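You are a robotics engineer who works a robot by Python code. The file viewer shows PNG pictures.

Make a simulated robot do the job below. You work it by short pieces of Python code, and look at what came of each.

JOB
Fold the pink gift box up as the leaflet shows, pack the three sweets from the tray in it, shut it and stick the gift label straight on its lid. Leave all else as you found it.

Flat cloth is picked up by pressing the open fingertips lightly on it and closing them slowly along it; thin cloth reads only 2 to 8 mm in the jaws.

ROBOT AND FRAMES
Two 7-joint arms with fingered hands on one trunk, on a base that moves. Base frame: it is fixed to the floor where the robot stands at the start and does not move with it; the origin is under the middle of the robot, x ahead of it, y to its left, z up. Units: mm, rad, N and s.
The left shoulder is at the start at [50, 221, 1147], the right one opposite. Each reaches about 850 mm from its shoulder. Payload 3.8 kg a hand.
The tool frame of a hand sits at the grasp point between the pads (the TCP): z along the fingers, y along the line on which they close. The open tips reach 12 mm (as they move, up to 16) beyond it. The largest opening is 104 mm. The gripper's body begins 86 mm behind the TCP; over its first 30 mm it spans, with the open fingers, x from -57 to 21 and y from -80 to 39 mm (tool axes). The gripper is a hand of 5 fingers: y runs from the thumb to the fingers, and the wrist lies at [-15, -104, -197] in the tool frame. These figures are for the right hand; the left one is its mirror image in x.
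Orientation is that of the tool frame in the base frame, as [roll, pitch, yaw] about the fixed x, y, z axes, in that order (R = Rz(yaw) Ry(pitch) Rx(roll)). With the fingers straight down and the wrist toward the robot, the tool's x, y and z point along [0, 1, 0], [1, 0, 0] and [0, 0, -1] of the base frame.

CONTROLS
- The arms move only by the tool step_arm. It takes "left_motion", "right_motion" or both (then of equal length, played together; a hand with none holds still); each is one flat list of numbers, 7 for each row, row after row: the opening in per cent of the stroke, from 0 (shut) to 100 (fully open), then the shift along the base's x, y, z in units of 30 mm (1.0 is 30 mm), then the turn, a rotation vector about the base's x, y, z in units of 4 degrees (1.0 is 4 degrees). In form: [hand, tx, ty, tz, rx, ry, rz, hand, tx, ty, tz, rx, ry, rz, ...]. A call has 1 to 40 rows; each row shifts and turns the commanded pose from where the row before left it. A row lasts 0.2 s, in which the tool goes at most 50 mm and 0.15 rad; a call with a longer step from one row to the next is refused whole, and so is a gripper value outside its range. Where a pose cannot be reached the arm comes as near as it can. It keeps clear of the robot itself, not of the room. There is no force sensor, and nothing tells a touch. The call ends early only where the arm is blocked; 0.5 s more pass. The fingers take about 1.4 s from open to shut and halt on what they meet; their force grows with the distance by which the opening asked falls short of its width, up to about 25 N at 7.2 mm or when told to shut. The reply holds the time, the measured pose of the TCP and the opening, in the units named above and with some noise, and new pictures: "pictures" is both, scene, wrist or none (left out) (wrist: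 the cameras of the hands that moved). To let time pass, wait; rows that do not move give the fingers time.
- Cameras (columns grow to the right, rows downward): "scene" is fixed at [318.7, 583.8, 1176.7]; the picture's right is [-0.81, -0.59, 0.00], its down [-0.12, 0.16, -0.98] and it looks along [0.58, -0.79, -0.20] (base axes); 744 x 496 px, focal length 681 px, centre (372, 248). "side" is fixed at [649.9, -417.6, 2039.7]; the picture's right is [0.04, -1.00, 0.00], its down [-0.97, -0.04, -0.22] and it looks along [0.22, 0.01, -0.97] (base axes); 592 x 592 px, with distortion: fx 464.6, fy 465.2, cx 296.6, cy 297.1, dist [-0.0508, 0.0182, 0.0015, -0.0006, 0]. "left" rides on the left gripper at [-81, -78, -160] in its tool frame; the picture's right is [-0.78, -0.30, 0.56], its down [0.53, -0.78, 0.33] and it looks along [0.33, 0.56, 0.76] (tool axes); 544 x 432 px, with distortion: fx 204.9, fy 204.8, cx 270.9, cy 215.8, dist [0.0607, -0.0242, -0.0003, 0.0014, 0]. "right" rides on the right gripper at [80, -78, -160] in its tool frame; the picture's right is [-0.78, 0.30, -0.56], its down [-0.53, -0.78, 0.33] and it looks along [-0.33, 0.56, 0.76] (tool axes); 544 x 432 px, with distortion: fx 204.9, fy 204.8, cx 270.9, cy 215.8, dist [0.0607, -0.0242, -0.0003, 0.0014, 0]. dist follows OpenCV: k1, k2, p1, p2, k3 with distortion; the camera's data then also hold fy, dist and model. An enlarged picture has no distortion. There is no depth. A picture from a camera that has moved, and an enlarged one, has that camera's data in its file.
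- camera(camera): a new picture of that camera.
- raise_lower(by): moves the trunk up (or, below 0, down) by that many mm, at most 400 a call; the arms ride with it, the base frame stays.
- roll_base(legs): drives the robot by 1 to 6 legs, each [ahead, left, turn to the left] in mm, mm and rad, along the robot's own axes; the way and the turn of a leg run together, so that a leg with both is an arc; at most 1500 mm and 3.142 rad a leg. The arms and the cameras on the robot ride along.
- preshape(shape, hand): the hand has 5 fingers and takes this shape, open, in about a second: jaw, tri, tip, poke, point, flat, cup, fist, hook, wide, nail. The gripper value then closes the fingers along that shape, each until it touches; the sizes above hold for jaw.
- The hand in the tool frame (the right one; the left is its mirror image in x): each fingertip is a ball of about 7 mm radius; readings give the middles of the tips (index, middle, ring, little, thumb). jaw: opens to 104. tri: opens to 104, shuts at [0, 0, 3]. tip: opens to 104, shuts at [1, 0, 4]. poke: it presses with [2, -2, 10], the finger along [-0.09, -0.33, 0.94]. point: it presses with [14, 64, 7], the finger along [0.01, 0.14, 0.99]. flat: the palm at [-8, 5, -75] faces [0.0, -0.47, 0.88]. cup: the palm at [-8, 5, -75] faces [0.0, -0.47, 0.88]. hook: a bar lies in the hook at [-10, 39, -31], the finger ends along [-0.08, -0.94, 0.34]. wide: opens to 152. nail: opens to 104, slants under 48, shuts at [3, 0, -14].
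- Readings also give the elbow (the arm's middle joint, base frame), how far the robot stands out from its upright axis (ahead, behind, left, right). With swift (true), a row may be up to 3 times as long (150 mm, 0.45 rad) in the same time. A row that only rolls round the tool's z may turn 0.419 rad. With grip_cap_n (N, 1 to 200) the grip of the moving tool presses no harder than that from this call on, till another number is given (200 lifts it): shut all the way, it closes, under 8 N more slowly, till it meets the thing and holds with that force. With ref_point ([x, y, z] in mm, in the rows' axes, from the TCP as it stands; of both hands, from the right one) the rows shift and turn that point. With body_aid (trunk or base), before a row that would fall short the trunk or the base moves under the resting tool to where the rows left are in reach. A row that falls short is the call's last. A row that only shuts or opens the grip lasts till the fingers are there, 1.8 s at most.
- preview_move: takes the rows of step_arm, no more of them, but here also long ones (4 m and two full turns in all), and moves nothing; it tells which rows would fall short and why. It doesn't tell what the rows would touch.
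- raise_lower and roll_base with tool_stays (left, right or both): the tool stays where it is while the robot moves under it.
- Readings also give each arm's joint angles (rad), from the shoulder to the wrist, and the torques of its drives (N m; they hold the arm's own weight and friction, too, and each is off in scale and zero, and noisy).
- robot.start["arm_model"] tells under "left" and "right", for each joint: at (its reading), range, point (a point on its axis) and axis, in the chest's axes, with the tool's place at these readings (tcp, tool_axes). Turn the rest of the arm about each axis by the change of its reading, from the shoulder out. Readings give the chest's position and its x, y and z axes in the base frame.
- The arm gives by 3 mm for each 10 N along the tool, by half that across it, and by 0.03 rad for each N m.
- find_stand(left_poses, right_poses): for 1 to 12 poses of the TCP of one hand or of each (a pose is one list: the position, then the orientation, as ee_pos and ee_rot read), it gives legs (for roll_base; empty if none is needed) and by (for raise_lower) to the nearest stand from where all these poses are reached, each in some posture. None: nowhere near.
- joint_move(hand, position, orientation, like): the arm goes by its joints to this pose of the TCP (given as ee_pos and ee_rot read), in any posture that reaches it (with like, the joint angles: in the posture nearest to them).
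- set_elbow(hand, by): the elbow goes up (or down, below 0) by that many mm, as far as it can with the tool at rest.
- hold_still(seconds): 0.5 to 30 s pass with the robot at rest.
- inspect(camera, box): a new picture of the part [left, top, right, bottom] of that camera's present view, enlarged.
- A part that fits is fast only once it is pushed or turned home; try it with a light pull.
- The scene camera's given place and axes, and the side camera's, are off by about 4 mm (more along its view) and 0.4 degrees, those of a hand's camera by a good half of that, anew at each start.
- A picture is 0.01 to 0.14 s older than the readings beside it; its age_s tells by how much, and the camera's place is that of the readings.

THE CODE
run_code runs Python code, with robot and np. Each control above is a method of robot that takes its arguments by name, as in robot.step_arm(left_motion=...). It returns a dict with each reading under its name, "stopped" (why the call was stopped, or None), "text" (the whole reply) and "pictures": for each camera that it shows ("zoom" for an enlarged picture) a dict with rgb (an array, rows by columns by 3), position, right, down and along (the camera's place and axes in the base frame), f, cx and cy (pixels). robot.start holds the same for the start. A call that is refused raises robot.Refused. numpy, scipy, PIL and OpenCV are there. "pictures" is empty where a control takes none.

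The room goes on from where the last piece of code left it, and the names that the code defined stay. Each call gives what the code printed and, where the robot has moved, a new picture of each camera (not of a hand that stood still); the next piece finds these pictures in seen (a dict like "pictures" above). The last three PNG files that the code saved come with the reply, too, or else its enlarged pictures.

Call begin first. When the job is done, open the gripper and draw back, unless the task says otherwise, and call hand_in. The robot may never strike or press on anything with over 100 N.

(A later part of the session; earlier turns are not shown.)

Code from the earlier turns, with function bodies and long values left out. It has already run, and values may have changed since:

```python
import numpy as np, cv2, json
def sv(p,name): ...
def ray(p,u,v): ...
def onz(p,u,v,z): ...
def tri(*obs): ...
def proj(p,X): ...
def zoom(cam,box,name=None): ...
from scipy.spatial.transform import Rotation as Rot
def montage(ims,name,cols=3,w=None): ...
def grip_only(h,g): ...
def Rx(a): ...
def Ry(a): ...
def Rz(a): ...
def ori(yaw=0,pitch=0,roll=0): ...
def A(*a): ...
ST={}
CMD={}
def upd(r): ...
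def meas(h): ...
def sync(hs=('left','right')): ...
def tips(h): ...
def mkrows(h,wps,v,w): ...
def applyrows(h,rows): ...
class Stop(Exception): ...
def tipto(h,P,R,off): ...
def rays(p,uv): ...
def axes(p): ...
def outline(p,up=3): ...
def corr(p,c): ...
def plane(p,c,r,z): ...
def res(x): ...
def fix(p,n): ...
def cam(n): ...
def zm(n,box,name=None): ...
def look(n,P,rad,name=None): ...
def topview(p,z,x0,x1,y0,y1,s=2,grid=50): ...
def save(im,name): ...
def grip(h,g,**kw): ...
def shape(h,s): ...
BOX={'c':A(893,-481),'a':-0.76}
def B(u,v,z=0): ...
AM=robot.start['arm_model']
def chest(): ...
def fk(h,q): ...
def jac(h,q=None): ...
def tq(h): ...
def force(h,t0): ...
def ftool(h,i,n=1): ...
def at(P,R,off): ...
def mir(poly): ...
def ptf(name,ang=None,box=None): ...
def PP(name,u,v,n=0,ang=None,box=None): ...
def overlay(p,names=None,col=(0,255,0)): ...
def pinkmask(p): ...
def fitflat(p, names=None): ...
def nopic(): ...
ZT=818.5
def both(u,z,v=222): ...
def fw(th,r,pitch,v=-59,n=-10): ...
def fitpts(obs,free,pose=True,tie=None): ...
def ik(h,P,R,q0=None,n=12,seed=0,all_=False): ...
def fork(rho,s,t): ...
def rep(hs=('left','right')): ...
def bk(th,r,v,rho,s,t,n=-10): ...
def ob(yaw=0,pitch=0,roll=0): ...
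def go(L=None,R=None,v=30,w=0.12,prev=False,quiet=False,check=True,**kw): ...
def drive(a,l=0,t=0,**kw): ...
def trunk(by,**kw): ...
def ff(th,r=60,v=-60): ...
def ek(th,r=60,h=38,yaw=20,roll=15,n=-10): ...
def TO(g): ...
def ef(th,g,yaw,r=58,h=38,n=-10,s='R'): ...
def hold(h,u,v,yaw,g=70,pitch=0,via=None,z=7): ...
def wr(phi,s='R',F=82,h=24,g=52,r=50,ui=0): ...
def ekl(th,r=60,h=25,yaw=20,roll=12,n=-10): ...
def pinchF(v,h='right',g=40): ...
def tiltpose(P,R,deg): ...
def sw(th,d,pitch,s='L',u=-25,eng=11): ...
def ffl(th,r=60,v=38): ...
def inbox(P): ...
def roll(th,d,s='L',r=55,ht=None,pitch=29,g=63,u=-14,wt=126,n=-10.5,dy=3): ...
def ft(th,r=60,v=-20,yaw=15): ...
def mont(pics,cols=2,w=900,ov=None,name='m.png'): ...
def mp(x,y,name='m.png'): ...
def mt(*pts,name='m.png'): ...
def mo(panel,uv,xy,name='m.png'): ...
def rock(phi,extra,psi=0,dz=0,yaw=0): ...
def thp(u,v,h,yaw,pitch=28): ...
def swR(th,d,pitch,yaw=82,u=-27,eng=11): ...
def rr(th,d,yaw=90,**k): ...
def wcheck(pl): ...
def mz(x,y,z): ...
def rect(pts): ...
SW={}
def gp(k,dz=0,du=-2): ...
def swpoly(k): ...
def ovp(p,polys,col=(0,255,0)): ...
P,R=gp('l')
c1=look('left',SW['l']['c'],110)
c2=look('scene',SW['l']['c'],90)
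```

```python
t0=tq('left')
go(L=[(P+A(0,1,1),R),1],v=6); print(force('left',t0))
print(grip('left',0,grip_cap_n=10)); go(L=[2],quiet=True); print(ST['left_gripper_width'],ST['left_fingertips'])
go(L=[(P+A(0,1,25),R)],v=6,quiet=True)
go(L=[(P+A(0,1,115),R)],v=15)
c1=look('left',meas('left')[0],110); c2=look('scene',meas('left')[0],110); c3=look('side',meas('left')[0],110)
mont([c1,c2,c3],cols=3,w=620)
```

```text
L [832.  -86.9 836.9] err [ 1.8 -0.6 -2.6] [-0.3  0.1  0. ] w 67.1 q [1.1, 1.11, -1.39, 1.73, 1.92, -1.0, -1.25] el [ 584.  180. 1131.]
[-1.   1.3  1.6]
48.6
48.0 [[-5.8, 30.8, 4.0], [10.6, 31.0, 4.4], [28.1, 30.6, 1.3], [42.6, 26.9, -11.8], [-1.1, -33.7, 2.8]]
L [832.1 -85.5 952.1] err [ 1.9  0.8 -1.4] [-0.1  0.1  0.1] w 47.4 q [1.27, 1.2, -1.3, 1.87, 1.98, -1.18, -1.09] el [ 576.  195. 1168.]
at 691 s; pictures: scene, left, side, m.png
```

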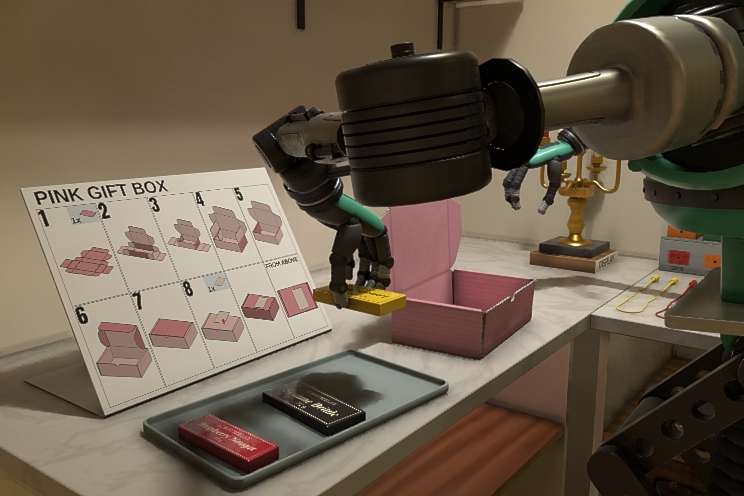

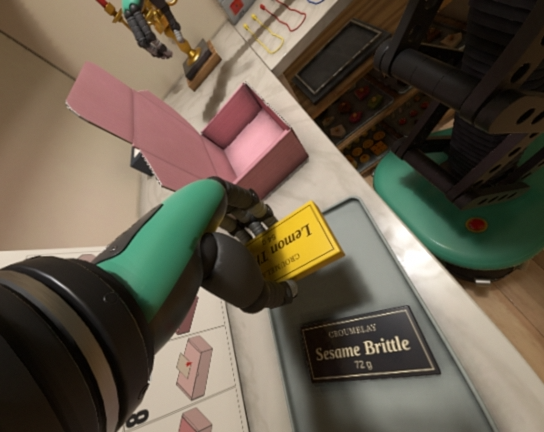

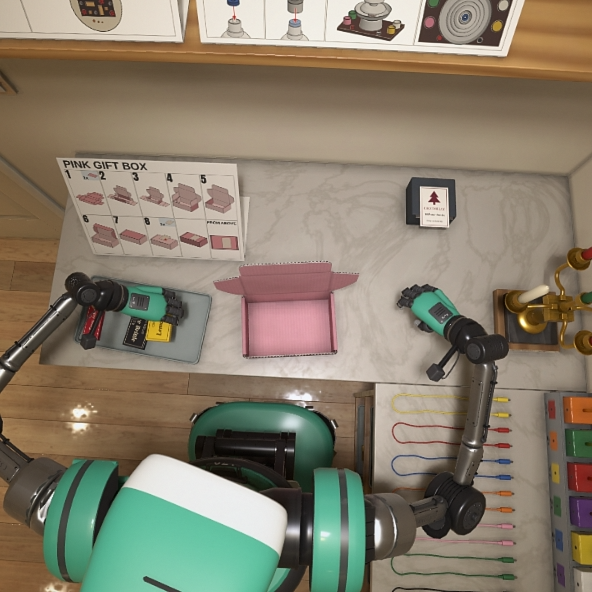

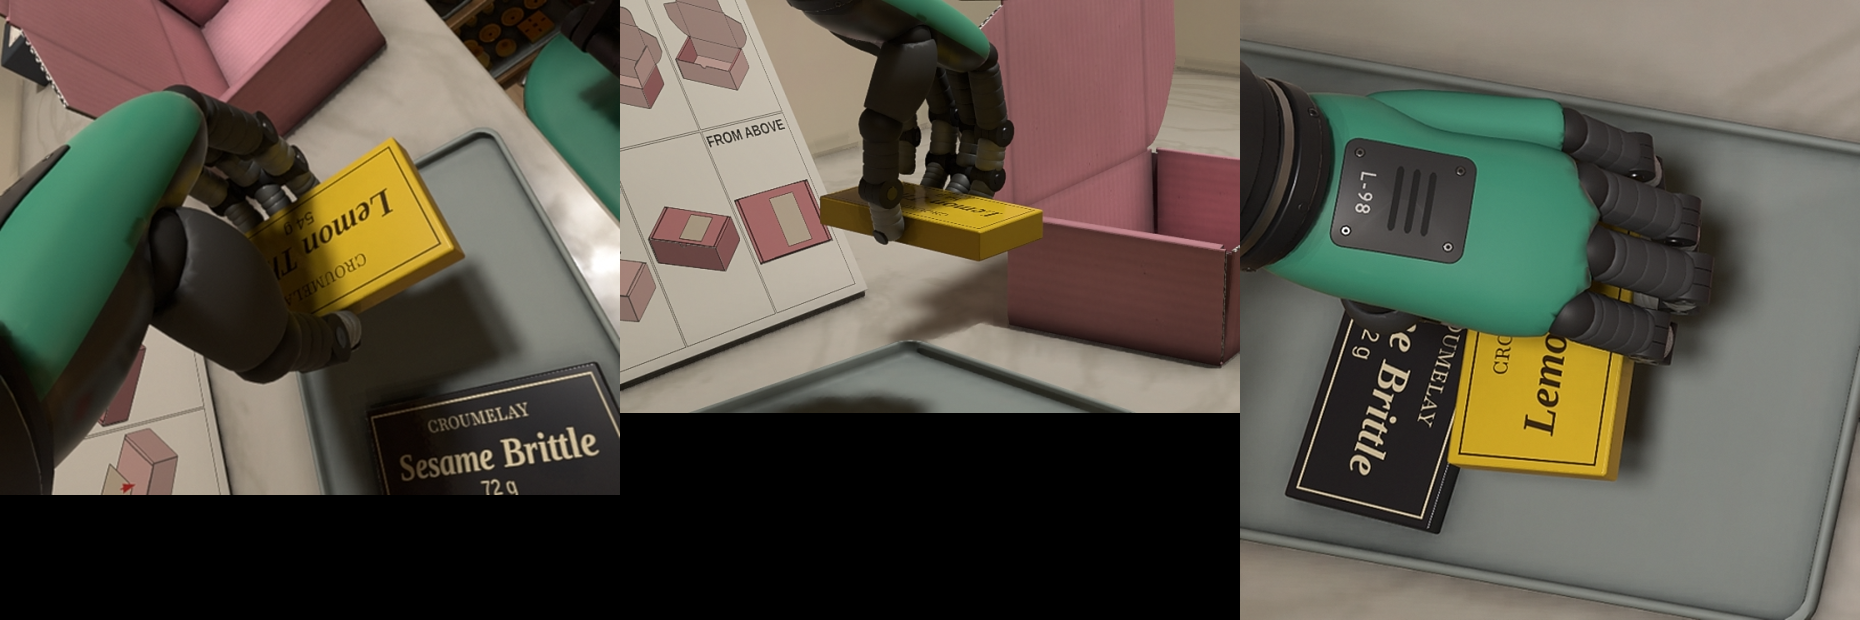

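```python
def goc(h,P,R,v=6,g=None,n=1,**kw):
    # move, then correct the steady position error once
    k='L' if h=='left' else 'R'
    e=meas(h)[0]-CMD[h][0]
    go(**{k:[(P-e,R) if g is None else (P-e,R,g),1]},v=v,quiet=True,**kw)
    print(h,'at',inbox(meas(h)[0]),'want',inbox(P))
Rb=ob(-90,0)
go(L=[(B(-12,230,135),Rb),(B(-8,-30,130),Rb),(B(2,-32,100),Rb),1],v=22)
goc('left',B(4,-32,30),Rb,v=10)
c1=cam('left'); c2=look('right',B(0,0,30),170); c3=look('side',B(0,0,30),150)
mont([c1,c2,c3],cols=2,ov=['base'])
```

```text
L [ 848.9 -425.1  917.2] err [ 2.  -0.9 -1.3] [ 0.   0.3 -0.2] w 47.4 q [1.35, 0.27, -1.48, 1.52, 1.48, -0.94, -0.31] el [ 728.  -20. 1124.]
left at [  3.6 -31.9  30. ] want [  4. -32.  30.]
at 697 s; pictures: scene, left, side, m.png
```

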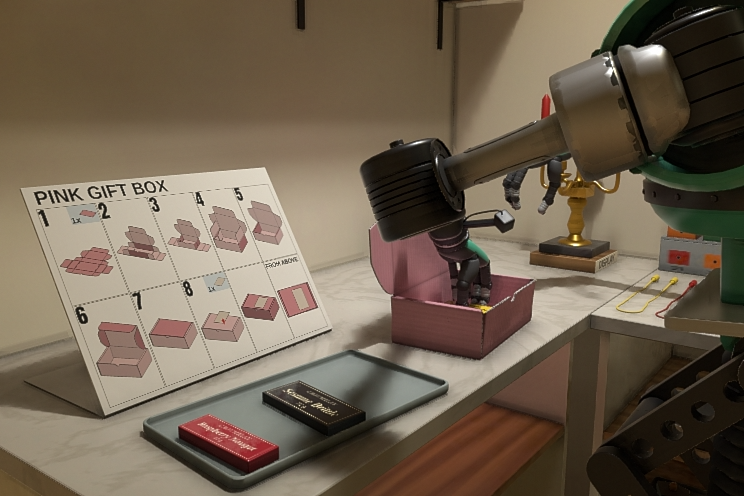

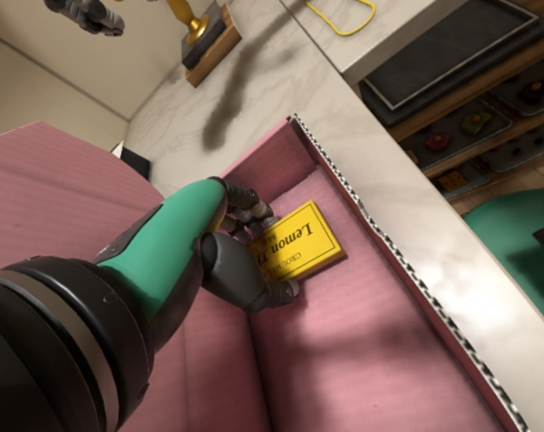

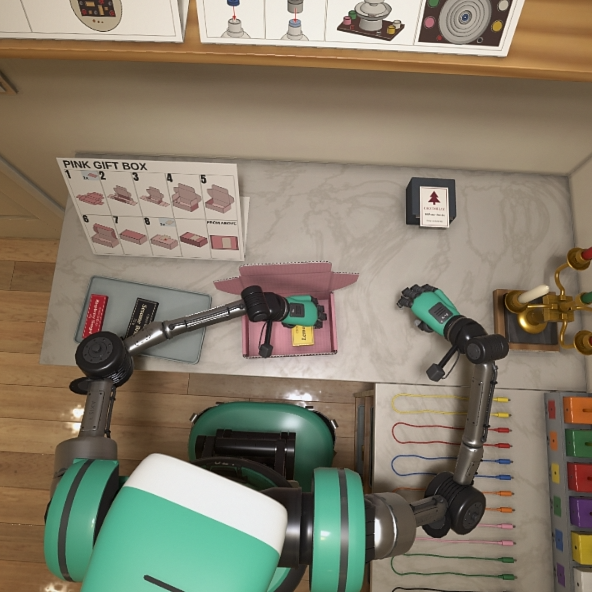

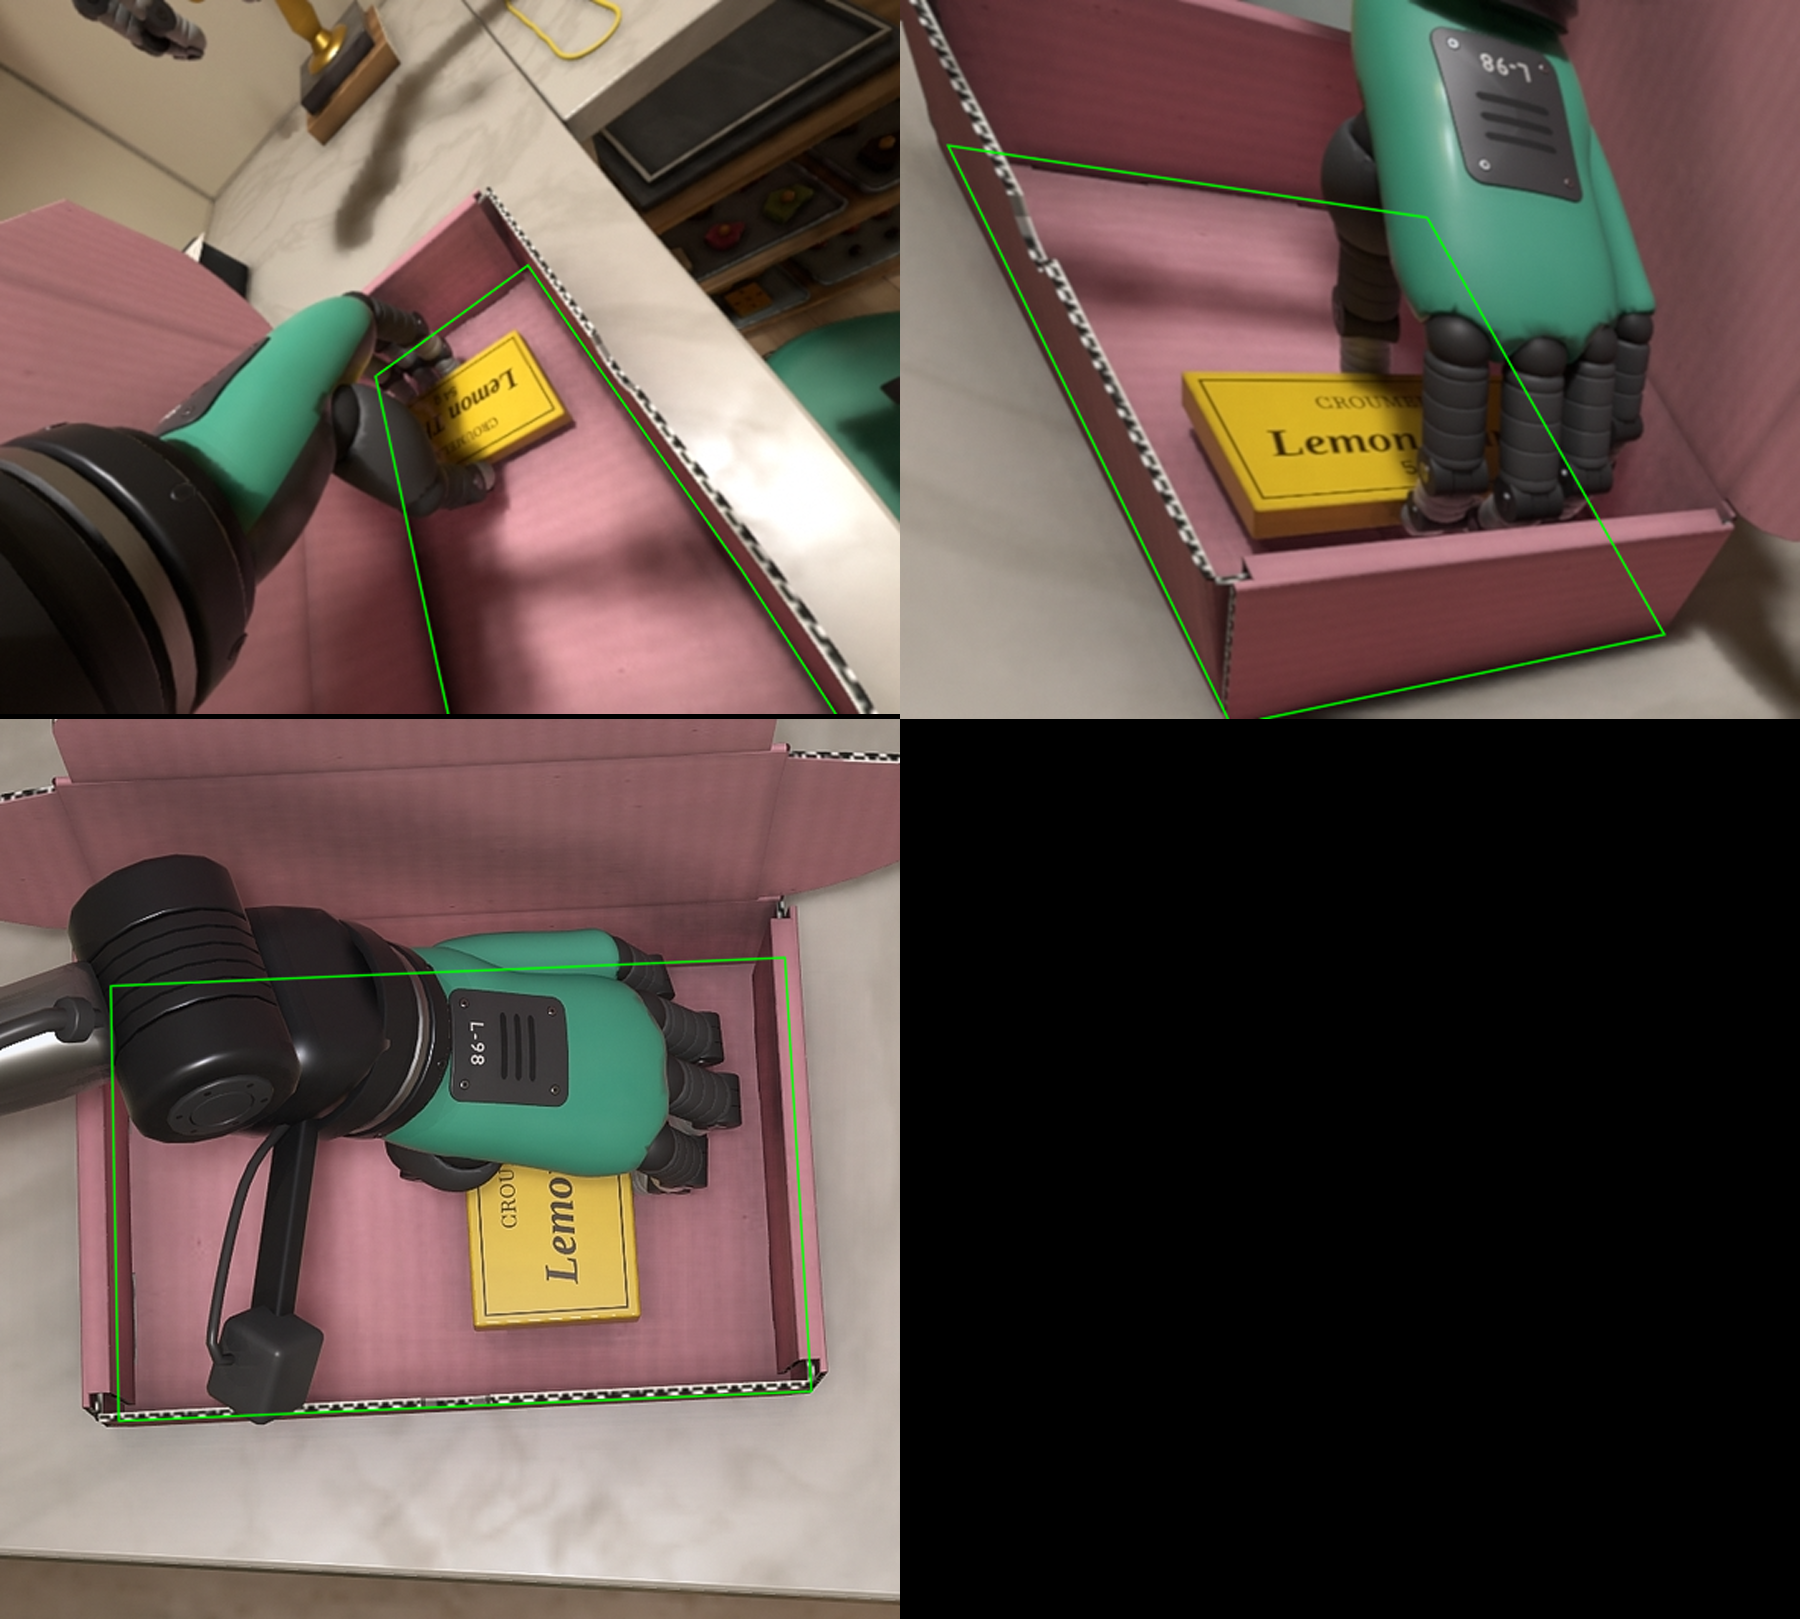

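```python
goc('left',B(5,-35,15.5),Rb,v=5)
e=meas('left')[0]-CMD['left'][0]
grip('left',60,grip_cap_n=10)
go(L=[(B(5,-35,45)-e,Rb,60)],v=10,quiet=True)
go(L=[(B(-2,36,45)-e,Rb,50),1],v=20,quiet=True)
c0=look('side',B(0,0,30),150)
goc('left',B(-2,36,18),Rb,v=8)
e=meas('left')[0]-CMD['left'][0]
print([inbox(t) for t in tips('left')])
go(L=[(B(-2,10,18)-e,Rb),1],v=4,quiet=True)
print([inbox(t) for t in tips('left')])
c1=look('left',B(0,-50,10),110); c3=look('side',B(0,0,30),150)
mont([c0,c3,c1],cols=2,ov=['base'])
```

```text
left at [  6.5 -33.6  18.3] want [  5.  -35.   15.5]
left at [-2.7 35.7 22.2] want [-2. 36. 18.]
[array([-7.9,  2.7, 18.5]), array([ 8.6,  4.9, 19.3]), array([23.9,  1.1, 23.3]), array([39.3,  1.5, 34.9]), array([-2.3, 68. , 19.5])]
[array([-10.1, -25. ,  11.1]), array([  7.7, -23.4,  11.3]), array([ 24.5, -24.5,  15.1]), array([ 38.7, -24.7,  27.4]), array([-3.1, 45.7, 11.4])]
at 705 s; pictures: scene, left, side, m.png
```

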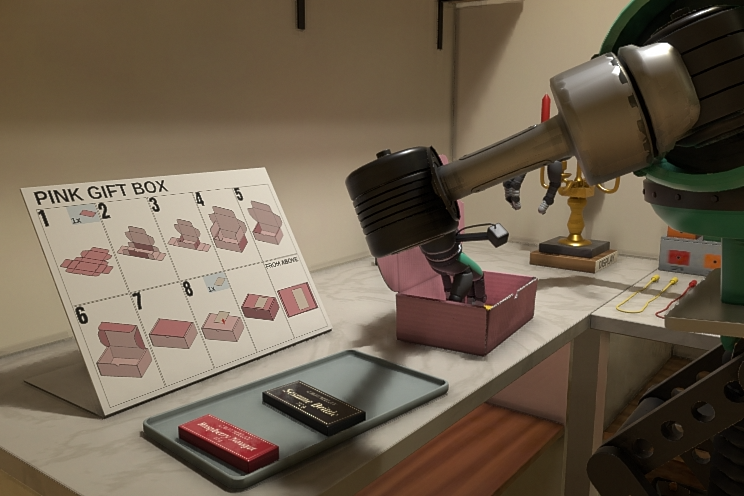

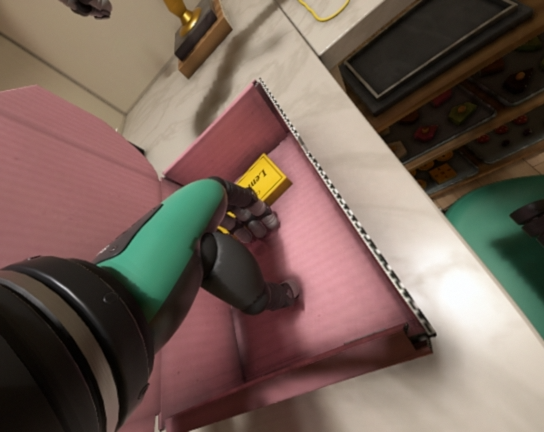

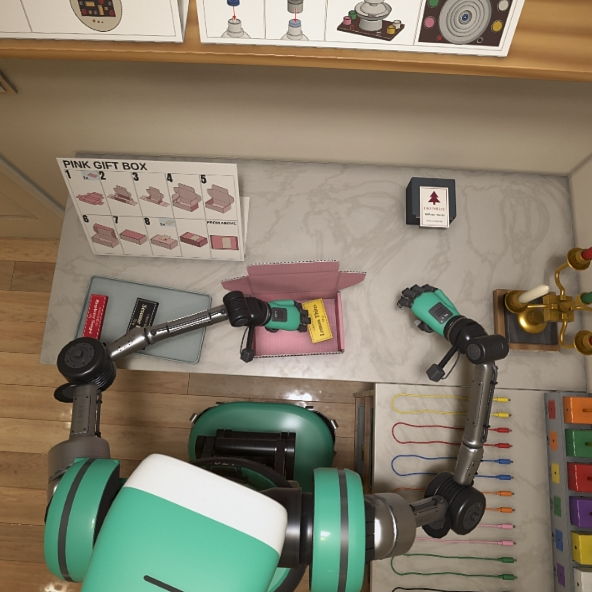

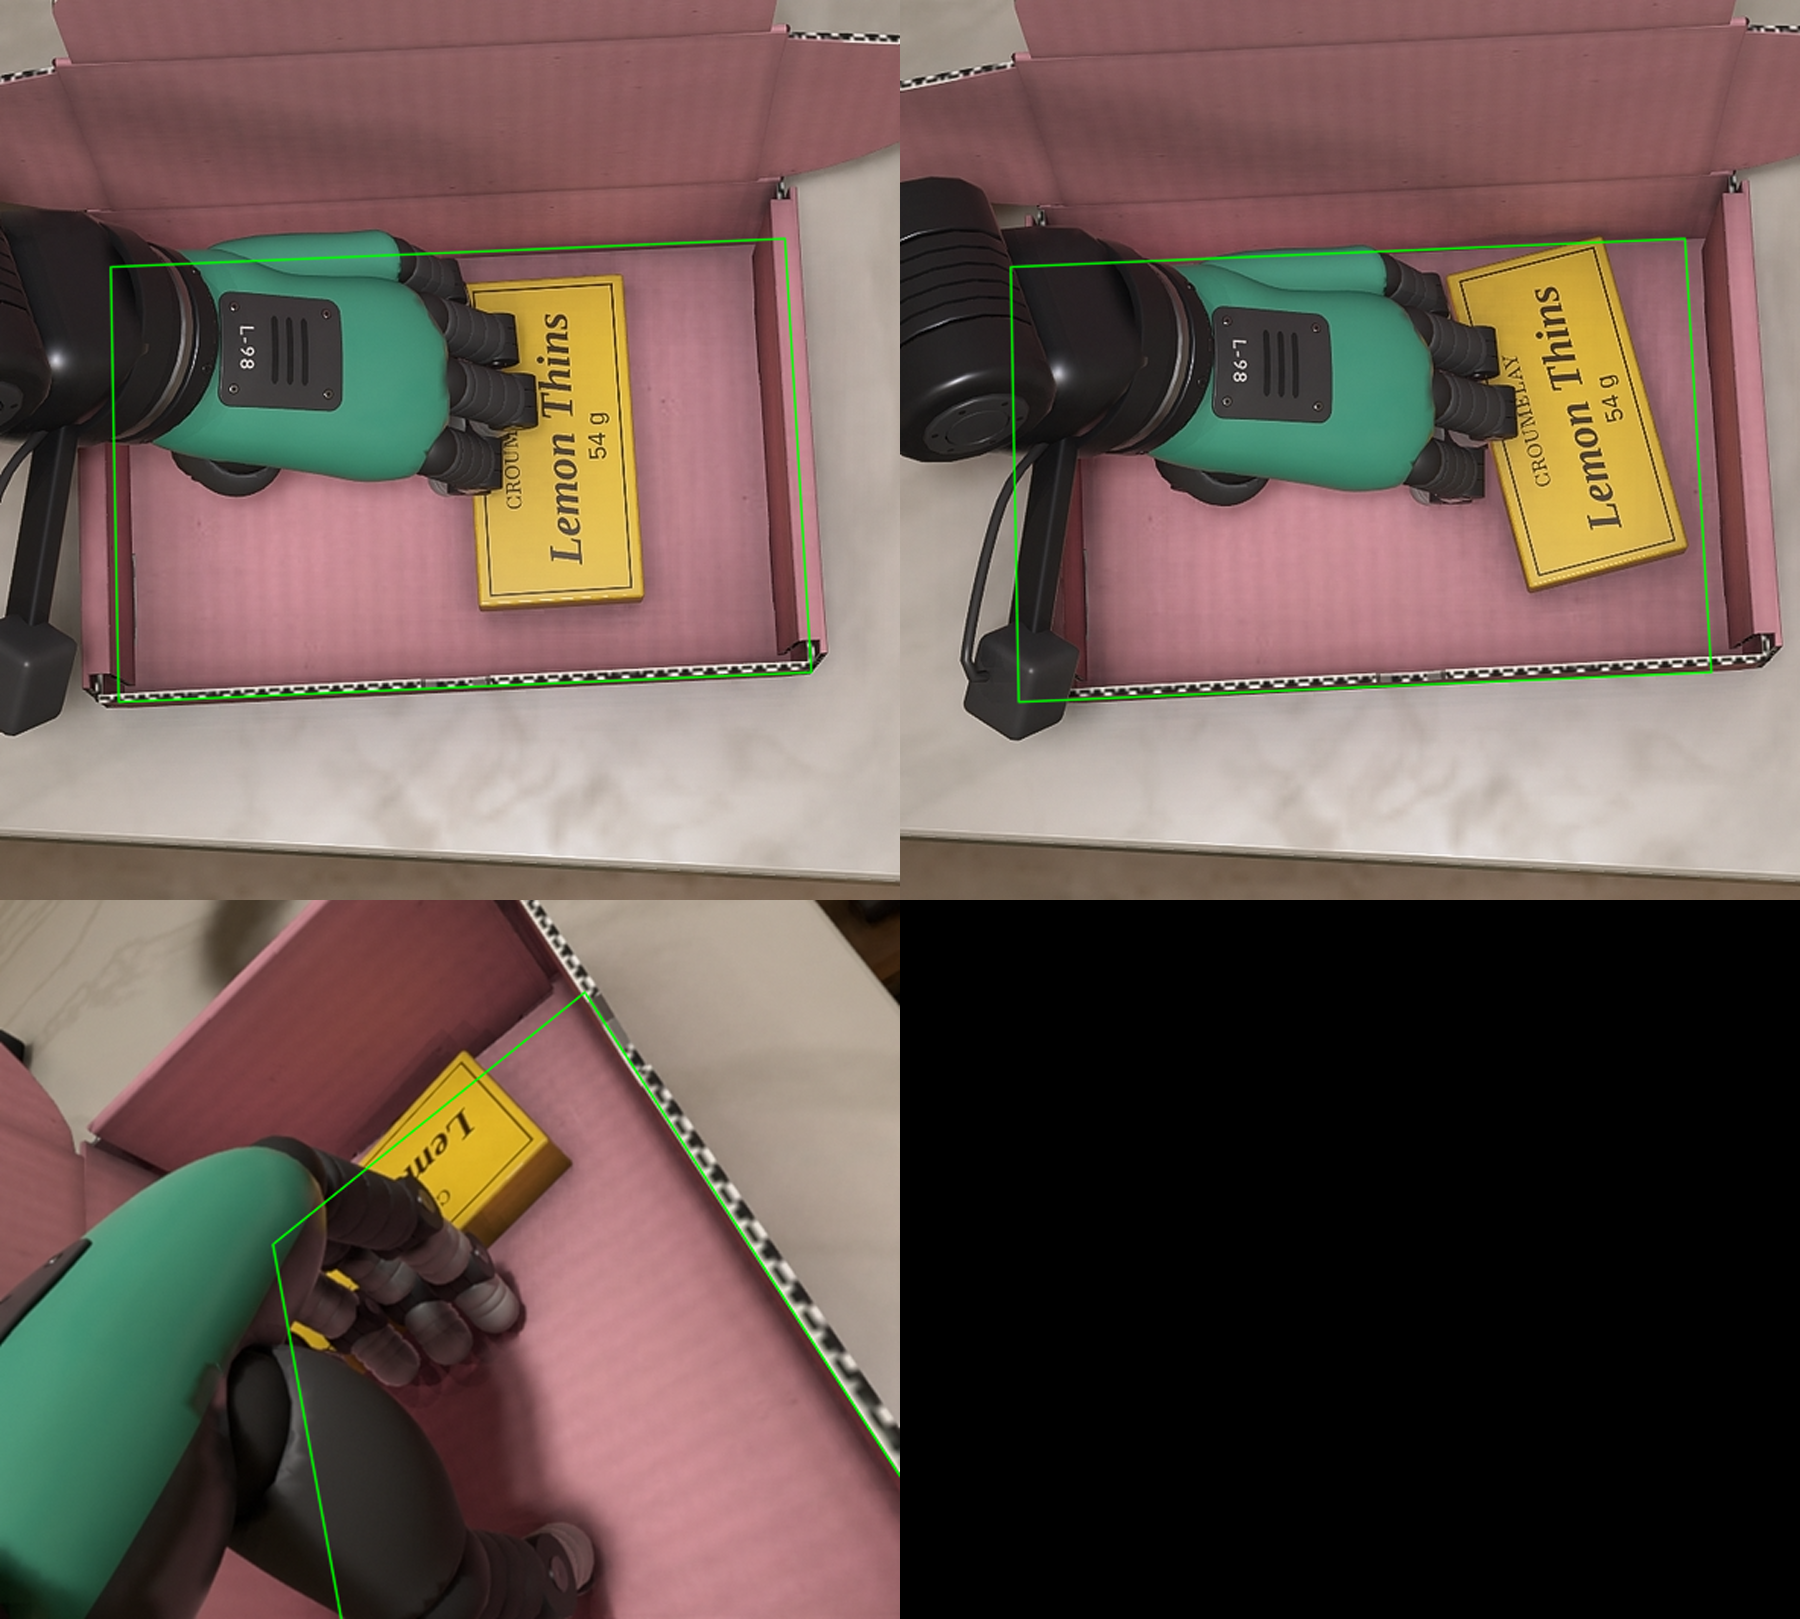

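```python
go(L=[(CMD['left'][0]+A(0,5,20),Rb),(B(-15,40,130),Rb),(B(-30,250,150),Rb)],v=20,quiet=True)
c3=look('side',B(0,-15,30),150); c2=look('scene',B(0,-15,50),130)
mont([c3,c2],cols=2)
```

```text
at 709 s; pictures: scene, left, side, m.png
```

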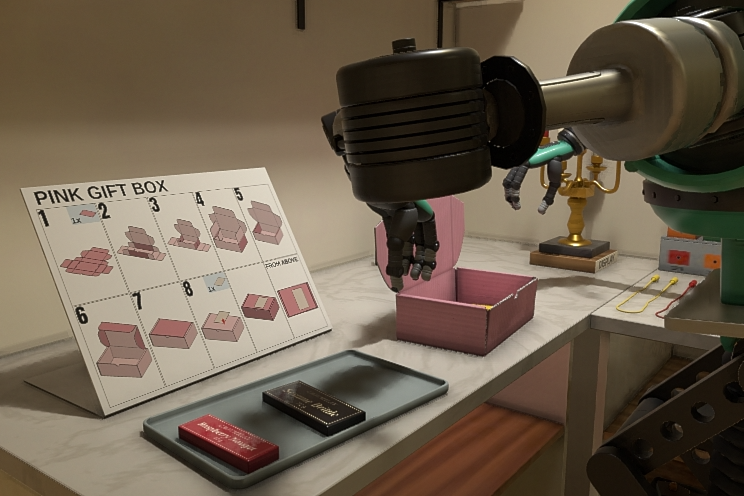

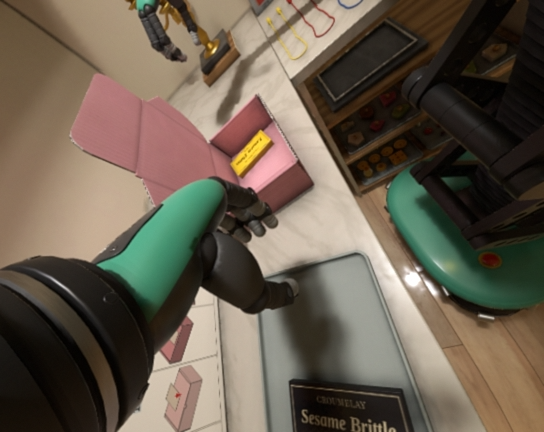

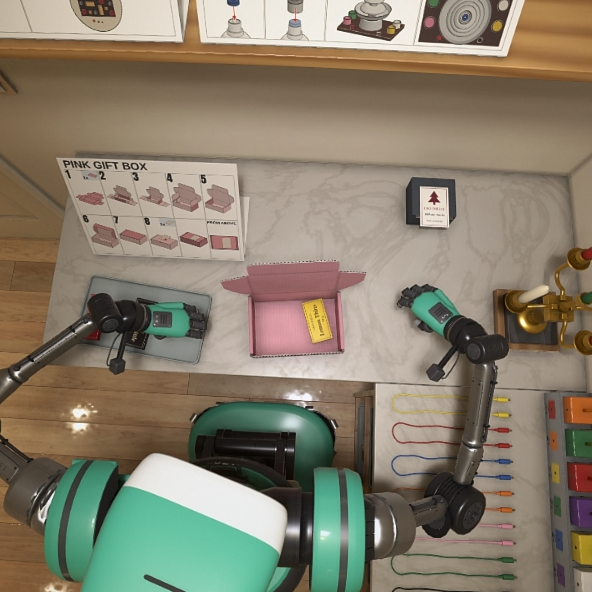

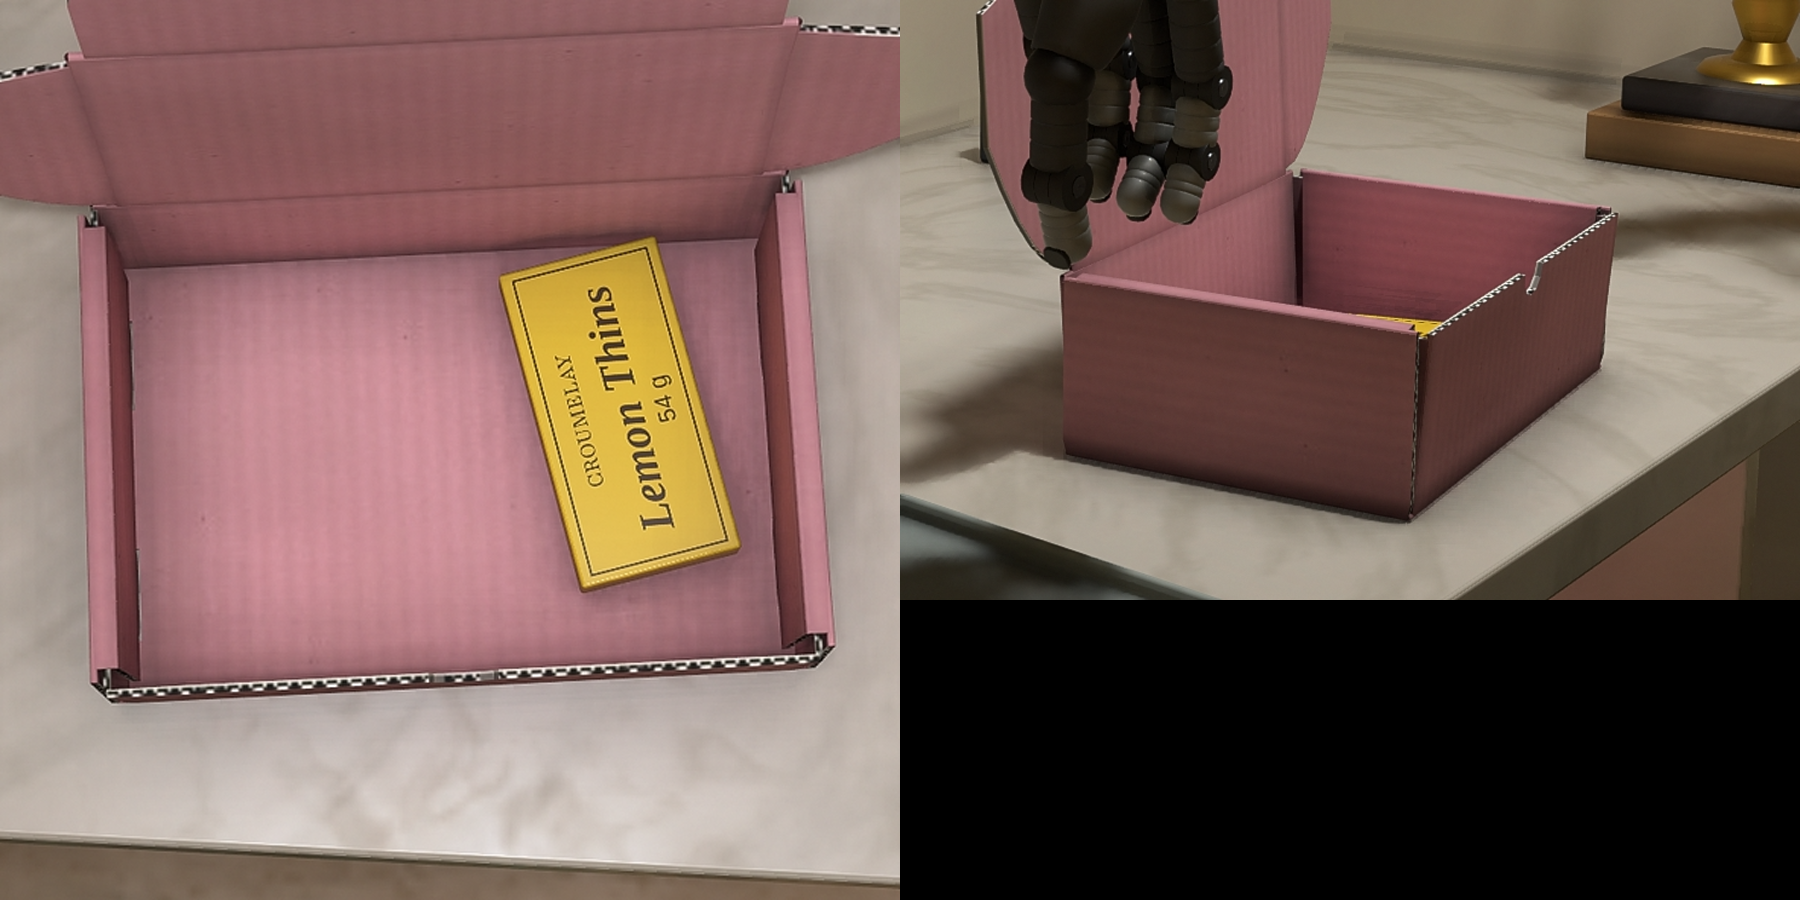

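```python
obs=[mo('F',(-147,113),(106,694)),mo('F',(-147,-113),(820,657)),mo('K',(147.5,113),(92,208)),mo('K',(147.5,-113),(789,173)),mo('lid',(292.5,104.5),(69,57)),mo('lid',(292.5,-104.5),(798,21)),
 mo('F',(-147,113),(1422,337)),mo('F',(-147,-113),(1614,214)),mo('base',(-75,117,-2),(1410,521)),mo('base',(-75,-117,-2),(1602,366))]
fitpts(obs,['F','K','lid'])
print('floor',[inbox(mz(*p,ZT+3)) for p in [(127,269),(755,239),(140,676),(782,646)]])
print('rim in',[inbox(mz(*p,ZT+75)) for p in [(104,228),(776,195),(118,667),(806,633)]])
print('rim out',[inbox(mz(*p,ZT+75)) for p in [(79,217),(802,183),(91,682),(834,645)]])
print('lemon',[inbox(mz(*p,ZT+18)) for p in [(500,276),(655,237),(740,544),(581,586)]])
nopic()
```

```text
box [ 844.  -407.4] 5.1 {'F': 87.1, 'K': 87.2, 'lid': -1.1} res [1.  1.2 0.2 0.3 0.2 0.2 1.8 0.8 2.6 2.8]
floor [array([ 73. , 108.7,   3. ]), array([  72.6, -107.2,    3. ]), array([-66.5, 108.4,   3. ]), array([ -67.3, -106.7,    3. ])]
rim in [array([ 71. , 109.4,  75. ]), array([  70.9, -108.5,   75. ]), array([-71., 109.,  75.]), array([ -71.2, -108.1,   75. ])]
rim out [array([ 75.1, 117.4,  75. ]), array([  74.5, -117.2,   75. ]), array([-75.3, 117.7,  75. ]), array([ -75.4, -116.6,   75. ])]
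lemon [array([ 60.9, -18.8,  18. ]), array([ 71.7, -72. ,  18. ]), array([-34.3, -93.8,  18. ]), array([-45.7, -40.1,  18. ])]
at 709 s; pictures: a.png
```

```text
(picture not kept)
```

```python
Rb=ob(-90,0)
go(L=[(B(-10,40,140),Rb,40),(B(6,30,100),Rb),(B(8,28,22),Rb),1],v=16)
print([inbox(t) for t in tips('left')])
go(L=[(B(8,4,21),Rb),1],v=3)
print([inbox(t) for t in tips('left')])
c1=look('left',B(0,-50,10),110); c3=look('side',B(0,0,30),150)
mont([c3,c1],cols=2,ov=['base'])
```

```text
L [ 852.2 -379.1  837. ] err [ 2.7 -0.3 -3.5] [-0.   0.4 -0.3] w 42.7 q [1.22, 0.37, -1.53, 1.51, 1.45, -0.83, -0.44] el [ 707.   13. 1089.]
[array([ 4.3,  0.3, 14.3]), array([22.2, -0.4, 14.3]), array([37.4, -1.2, 18.2]), array([52.9, -2.9, 30.4]), array([10.6, 57.4, 15.3])]
L [ 852.7 -403.9  838.4] err [ 1.1 -1.2 -1.1] [-0.   0.2 -0.2] w 42.8 q [1.24, 0.3, -1.55, 1.45, 1.45, -0.82, -0.42] el [ 716.   -9. 1094.]
[array([  2.7, -24.4,  15.7]), array([ 20.6, -25.1,  15.8]), array([ 35.7, -25.8,  19.7]), array([ 51.3, -27.5,  32. ]), array([ 8.8, 32.6, 16.7])]
at 717 s; pictures: scene, left, side, m.png
```

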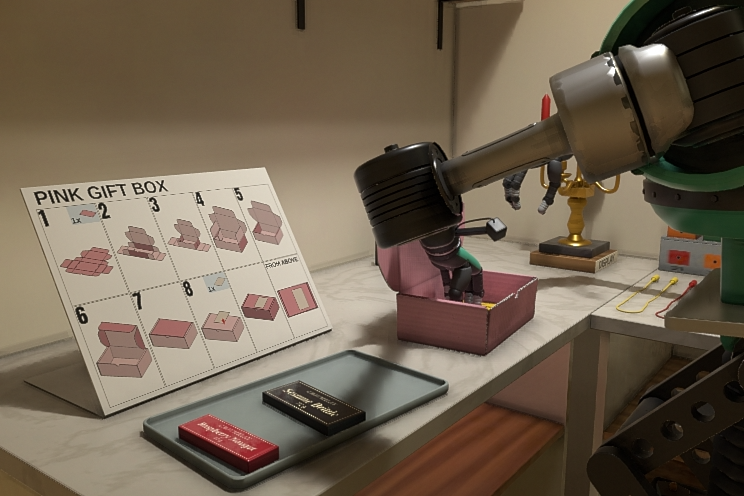

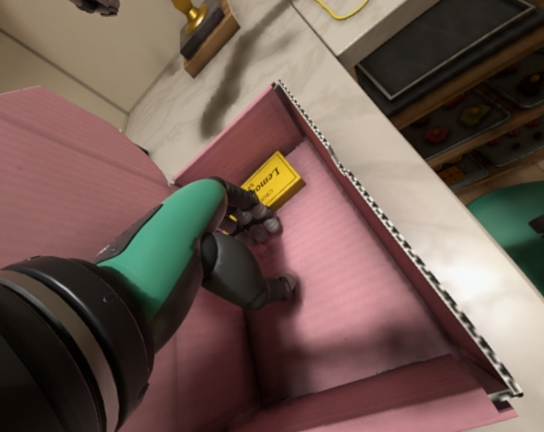

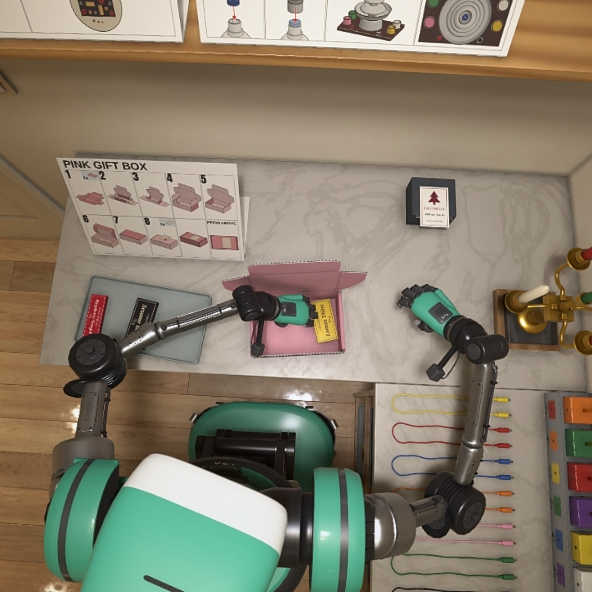

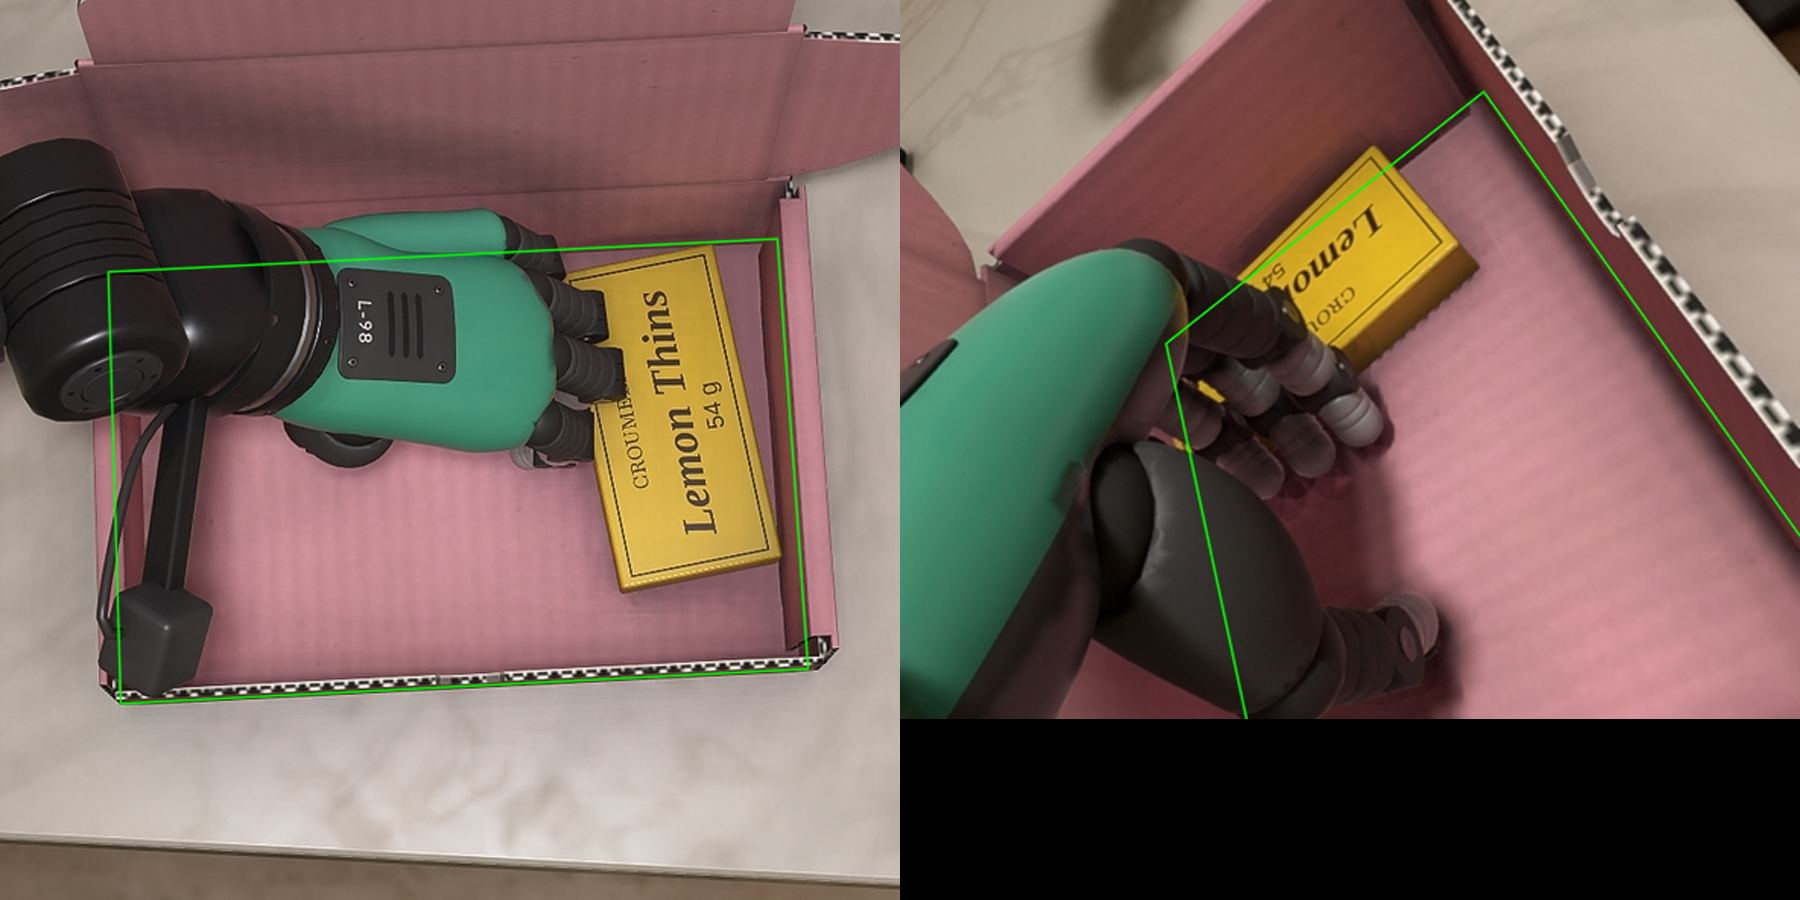

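```python
print('lemon',[inbox(mz(*p,ZT+18)) for p in [(714,246),(780,552),(620,586)]], 'F',inbox(mz(825,659,ZT+75)))
BOX['c']=BOX['c']+A(-0.5,-1.7)
Rl=ob(-83,0)
go(L=[(B(8,10,26),Rb),(B(5,5,55),Rb),(B(-8,-38,52),Rl),(B(-8,-38,39),Rl),1],v=10,quiet=True)
t0=tq('left'); print([inbox(t) for t in tips('left')])
go(L=[(B(-8,-38,29),Rl),1],v=3,quiet=True); print(force('left',t0),[inbox(t) for t in tips('left')])
go(L=[(B(-13,-25,29),ob(-90,0)),1],v=2,w=0.02,quiet=True); print(force('left',t0),[inbox(t) for t in tips('left')])
go(L=[(B(-13,-25,50),ob(-90,0))],v=8,quiet=True)
c1=look('left',B(0,-50,10),110); c3=look('side',B(0,0,30),150)
mont([c3,c1],cols=2,ov=['base'])
```

```text
lemon [array([ 69.5, -92.6,  18. ]), array([ -36.6, -107.7,   18. ]), array([-45.3, -53.5,  18. ])] F [ -78.9 -114.4   75. ]
[array([-10.5, -65.7,  33. ]), array([  7.3, -64.1,  33. ]), array([ 22.4, -63. ,  37. ]), array([ 38. , -62.7,  49.3]), array([-11.6,  -8.3,  34. ])]
[ 2.4 -2.6  6.2] [array([ -8.8, -67. ,  28.5]), array([  8.6, -64.8,  29.1]), array([ 24.1, -64.2,  32.6]), array([ 39.7, -63.8,  45. ]), array([-9.9, -9.6, 29. ])]
[ 1.8 -3.7  7. ] [array([-16.5, -53.2,  28.5]), array([ -0.3, -55.7,  28.1]), array([ 16.3, -56.2,  32.3]), array([ 31.8, -57.7,  44.6]), array([-10.7,   2.2,  28.6])]
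at 723 s; pictures: scene, left, side, m.png
```

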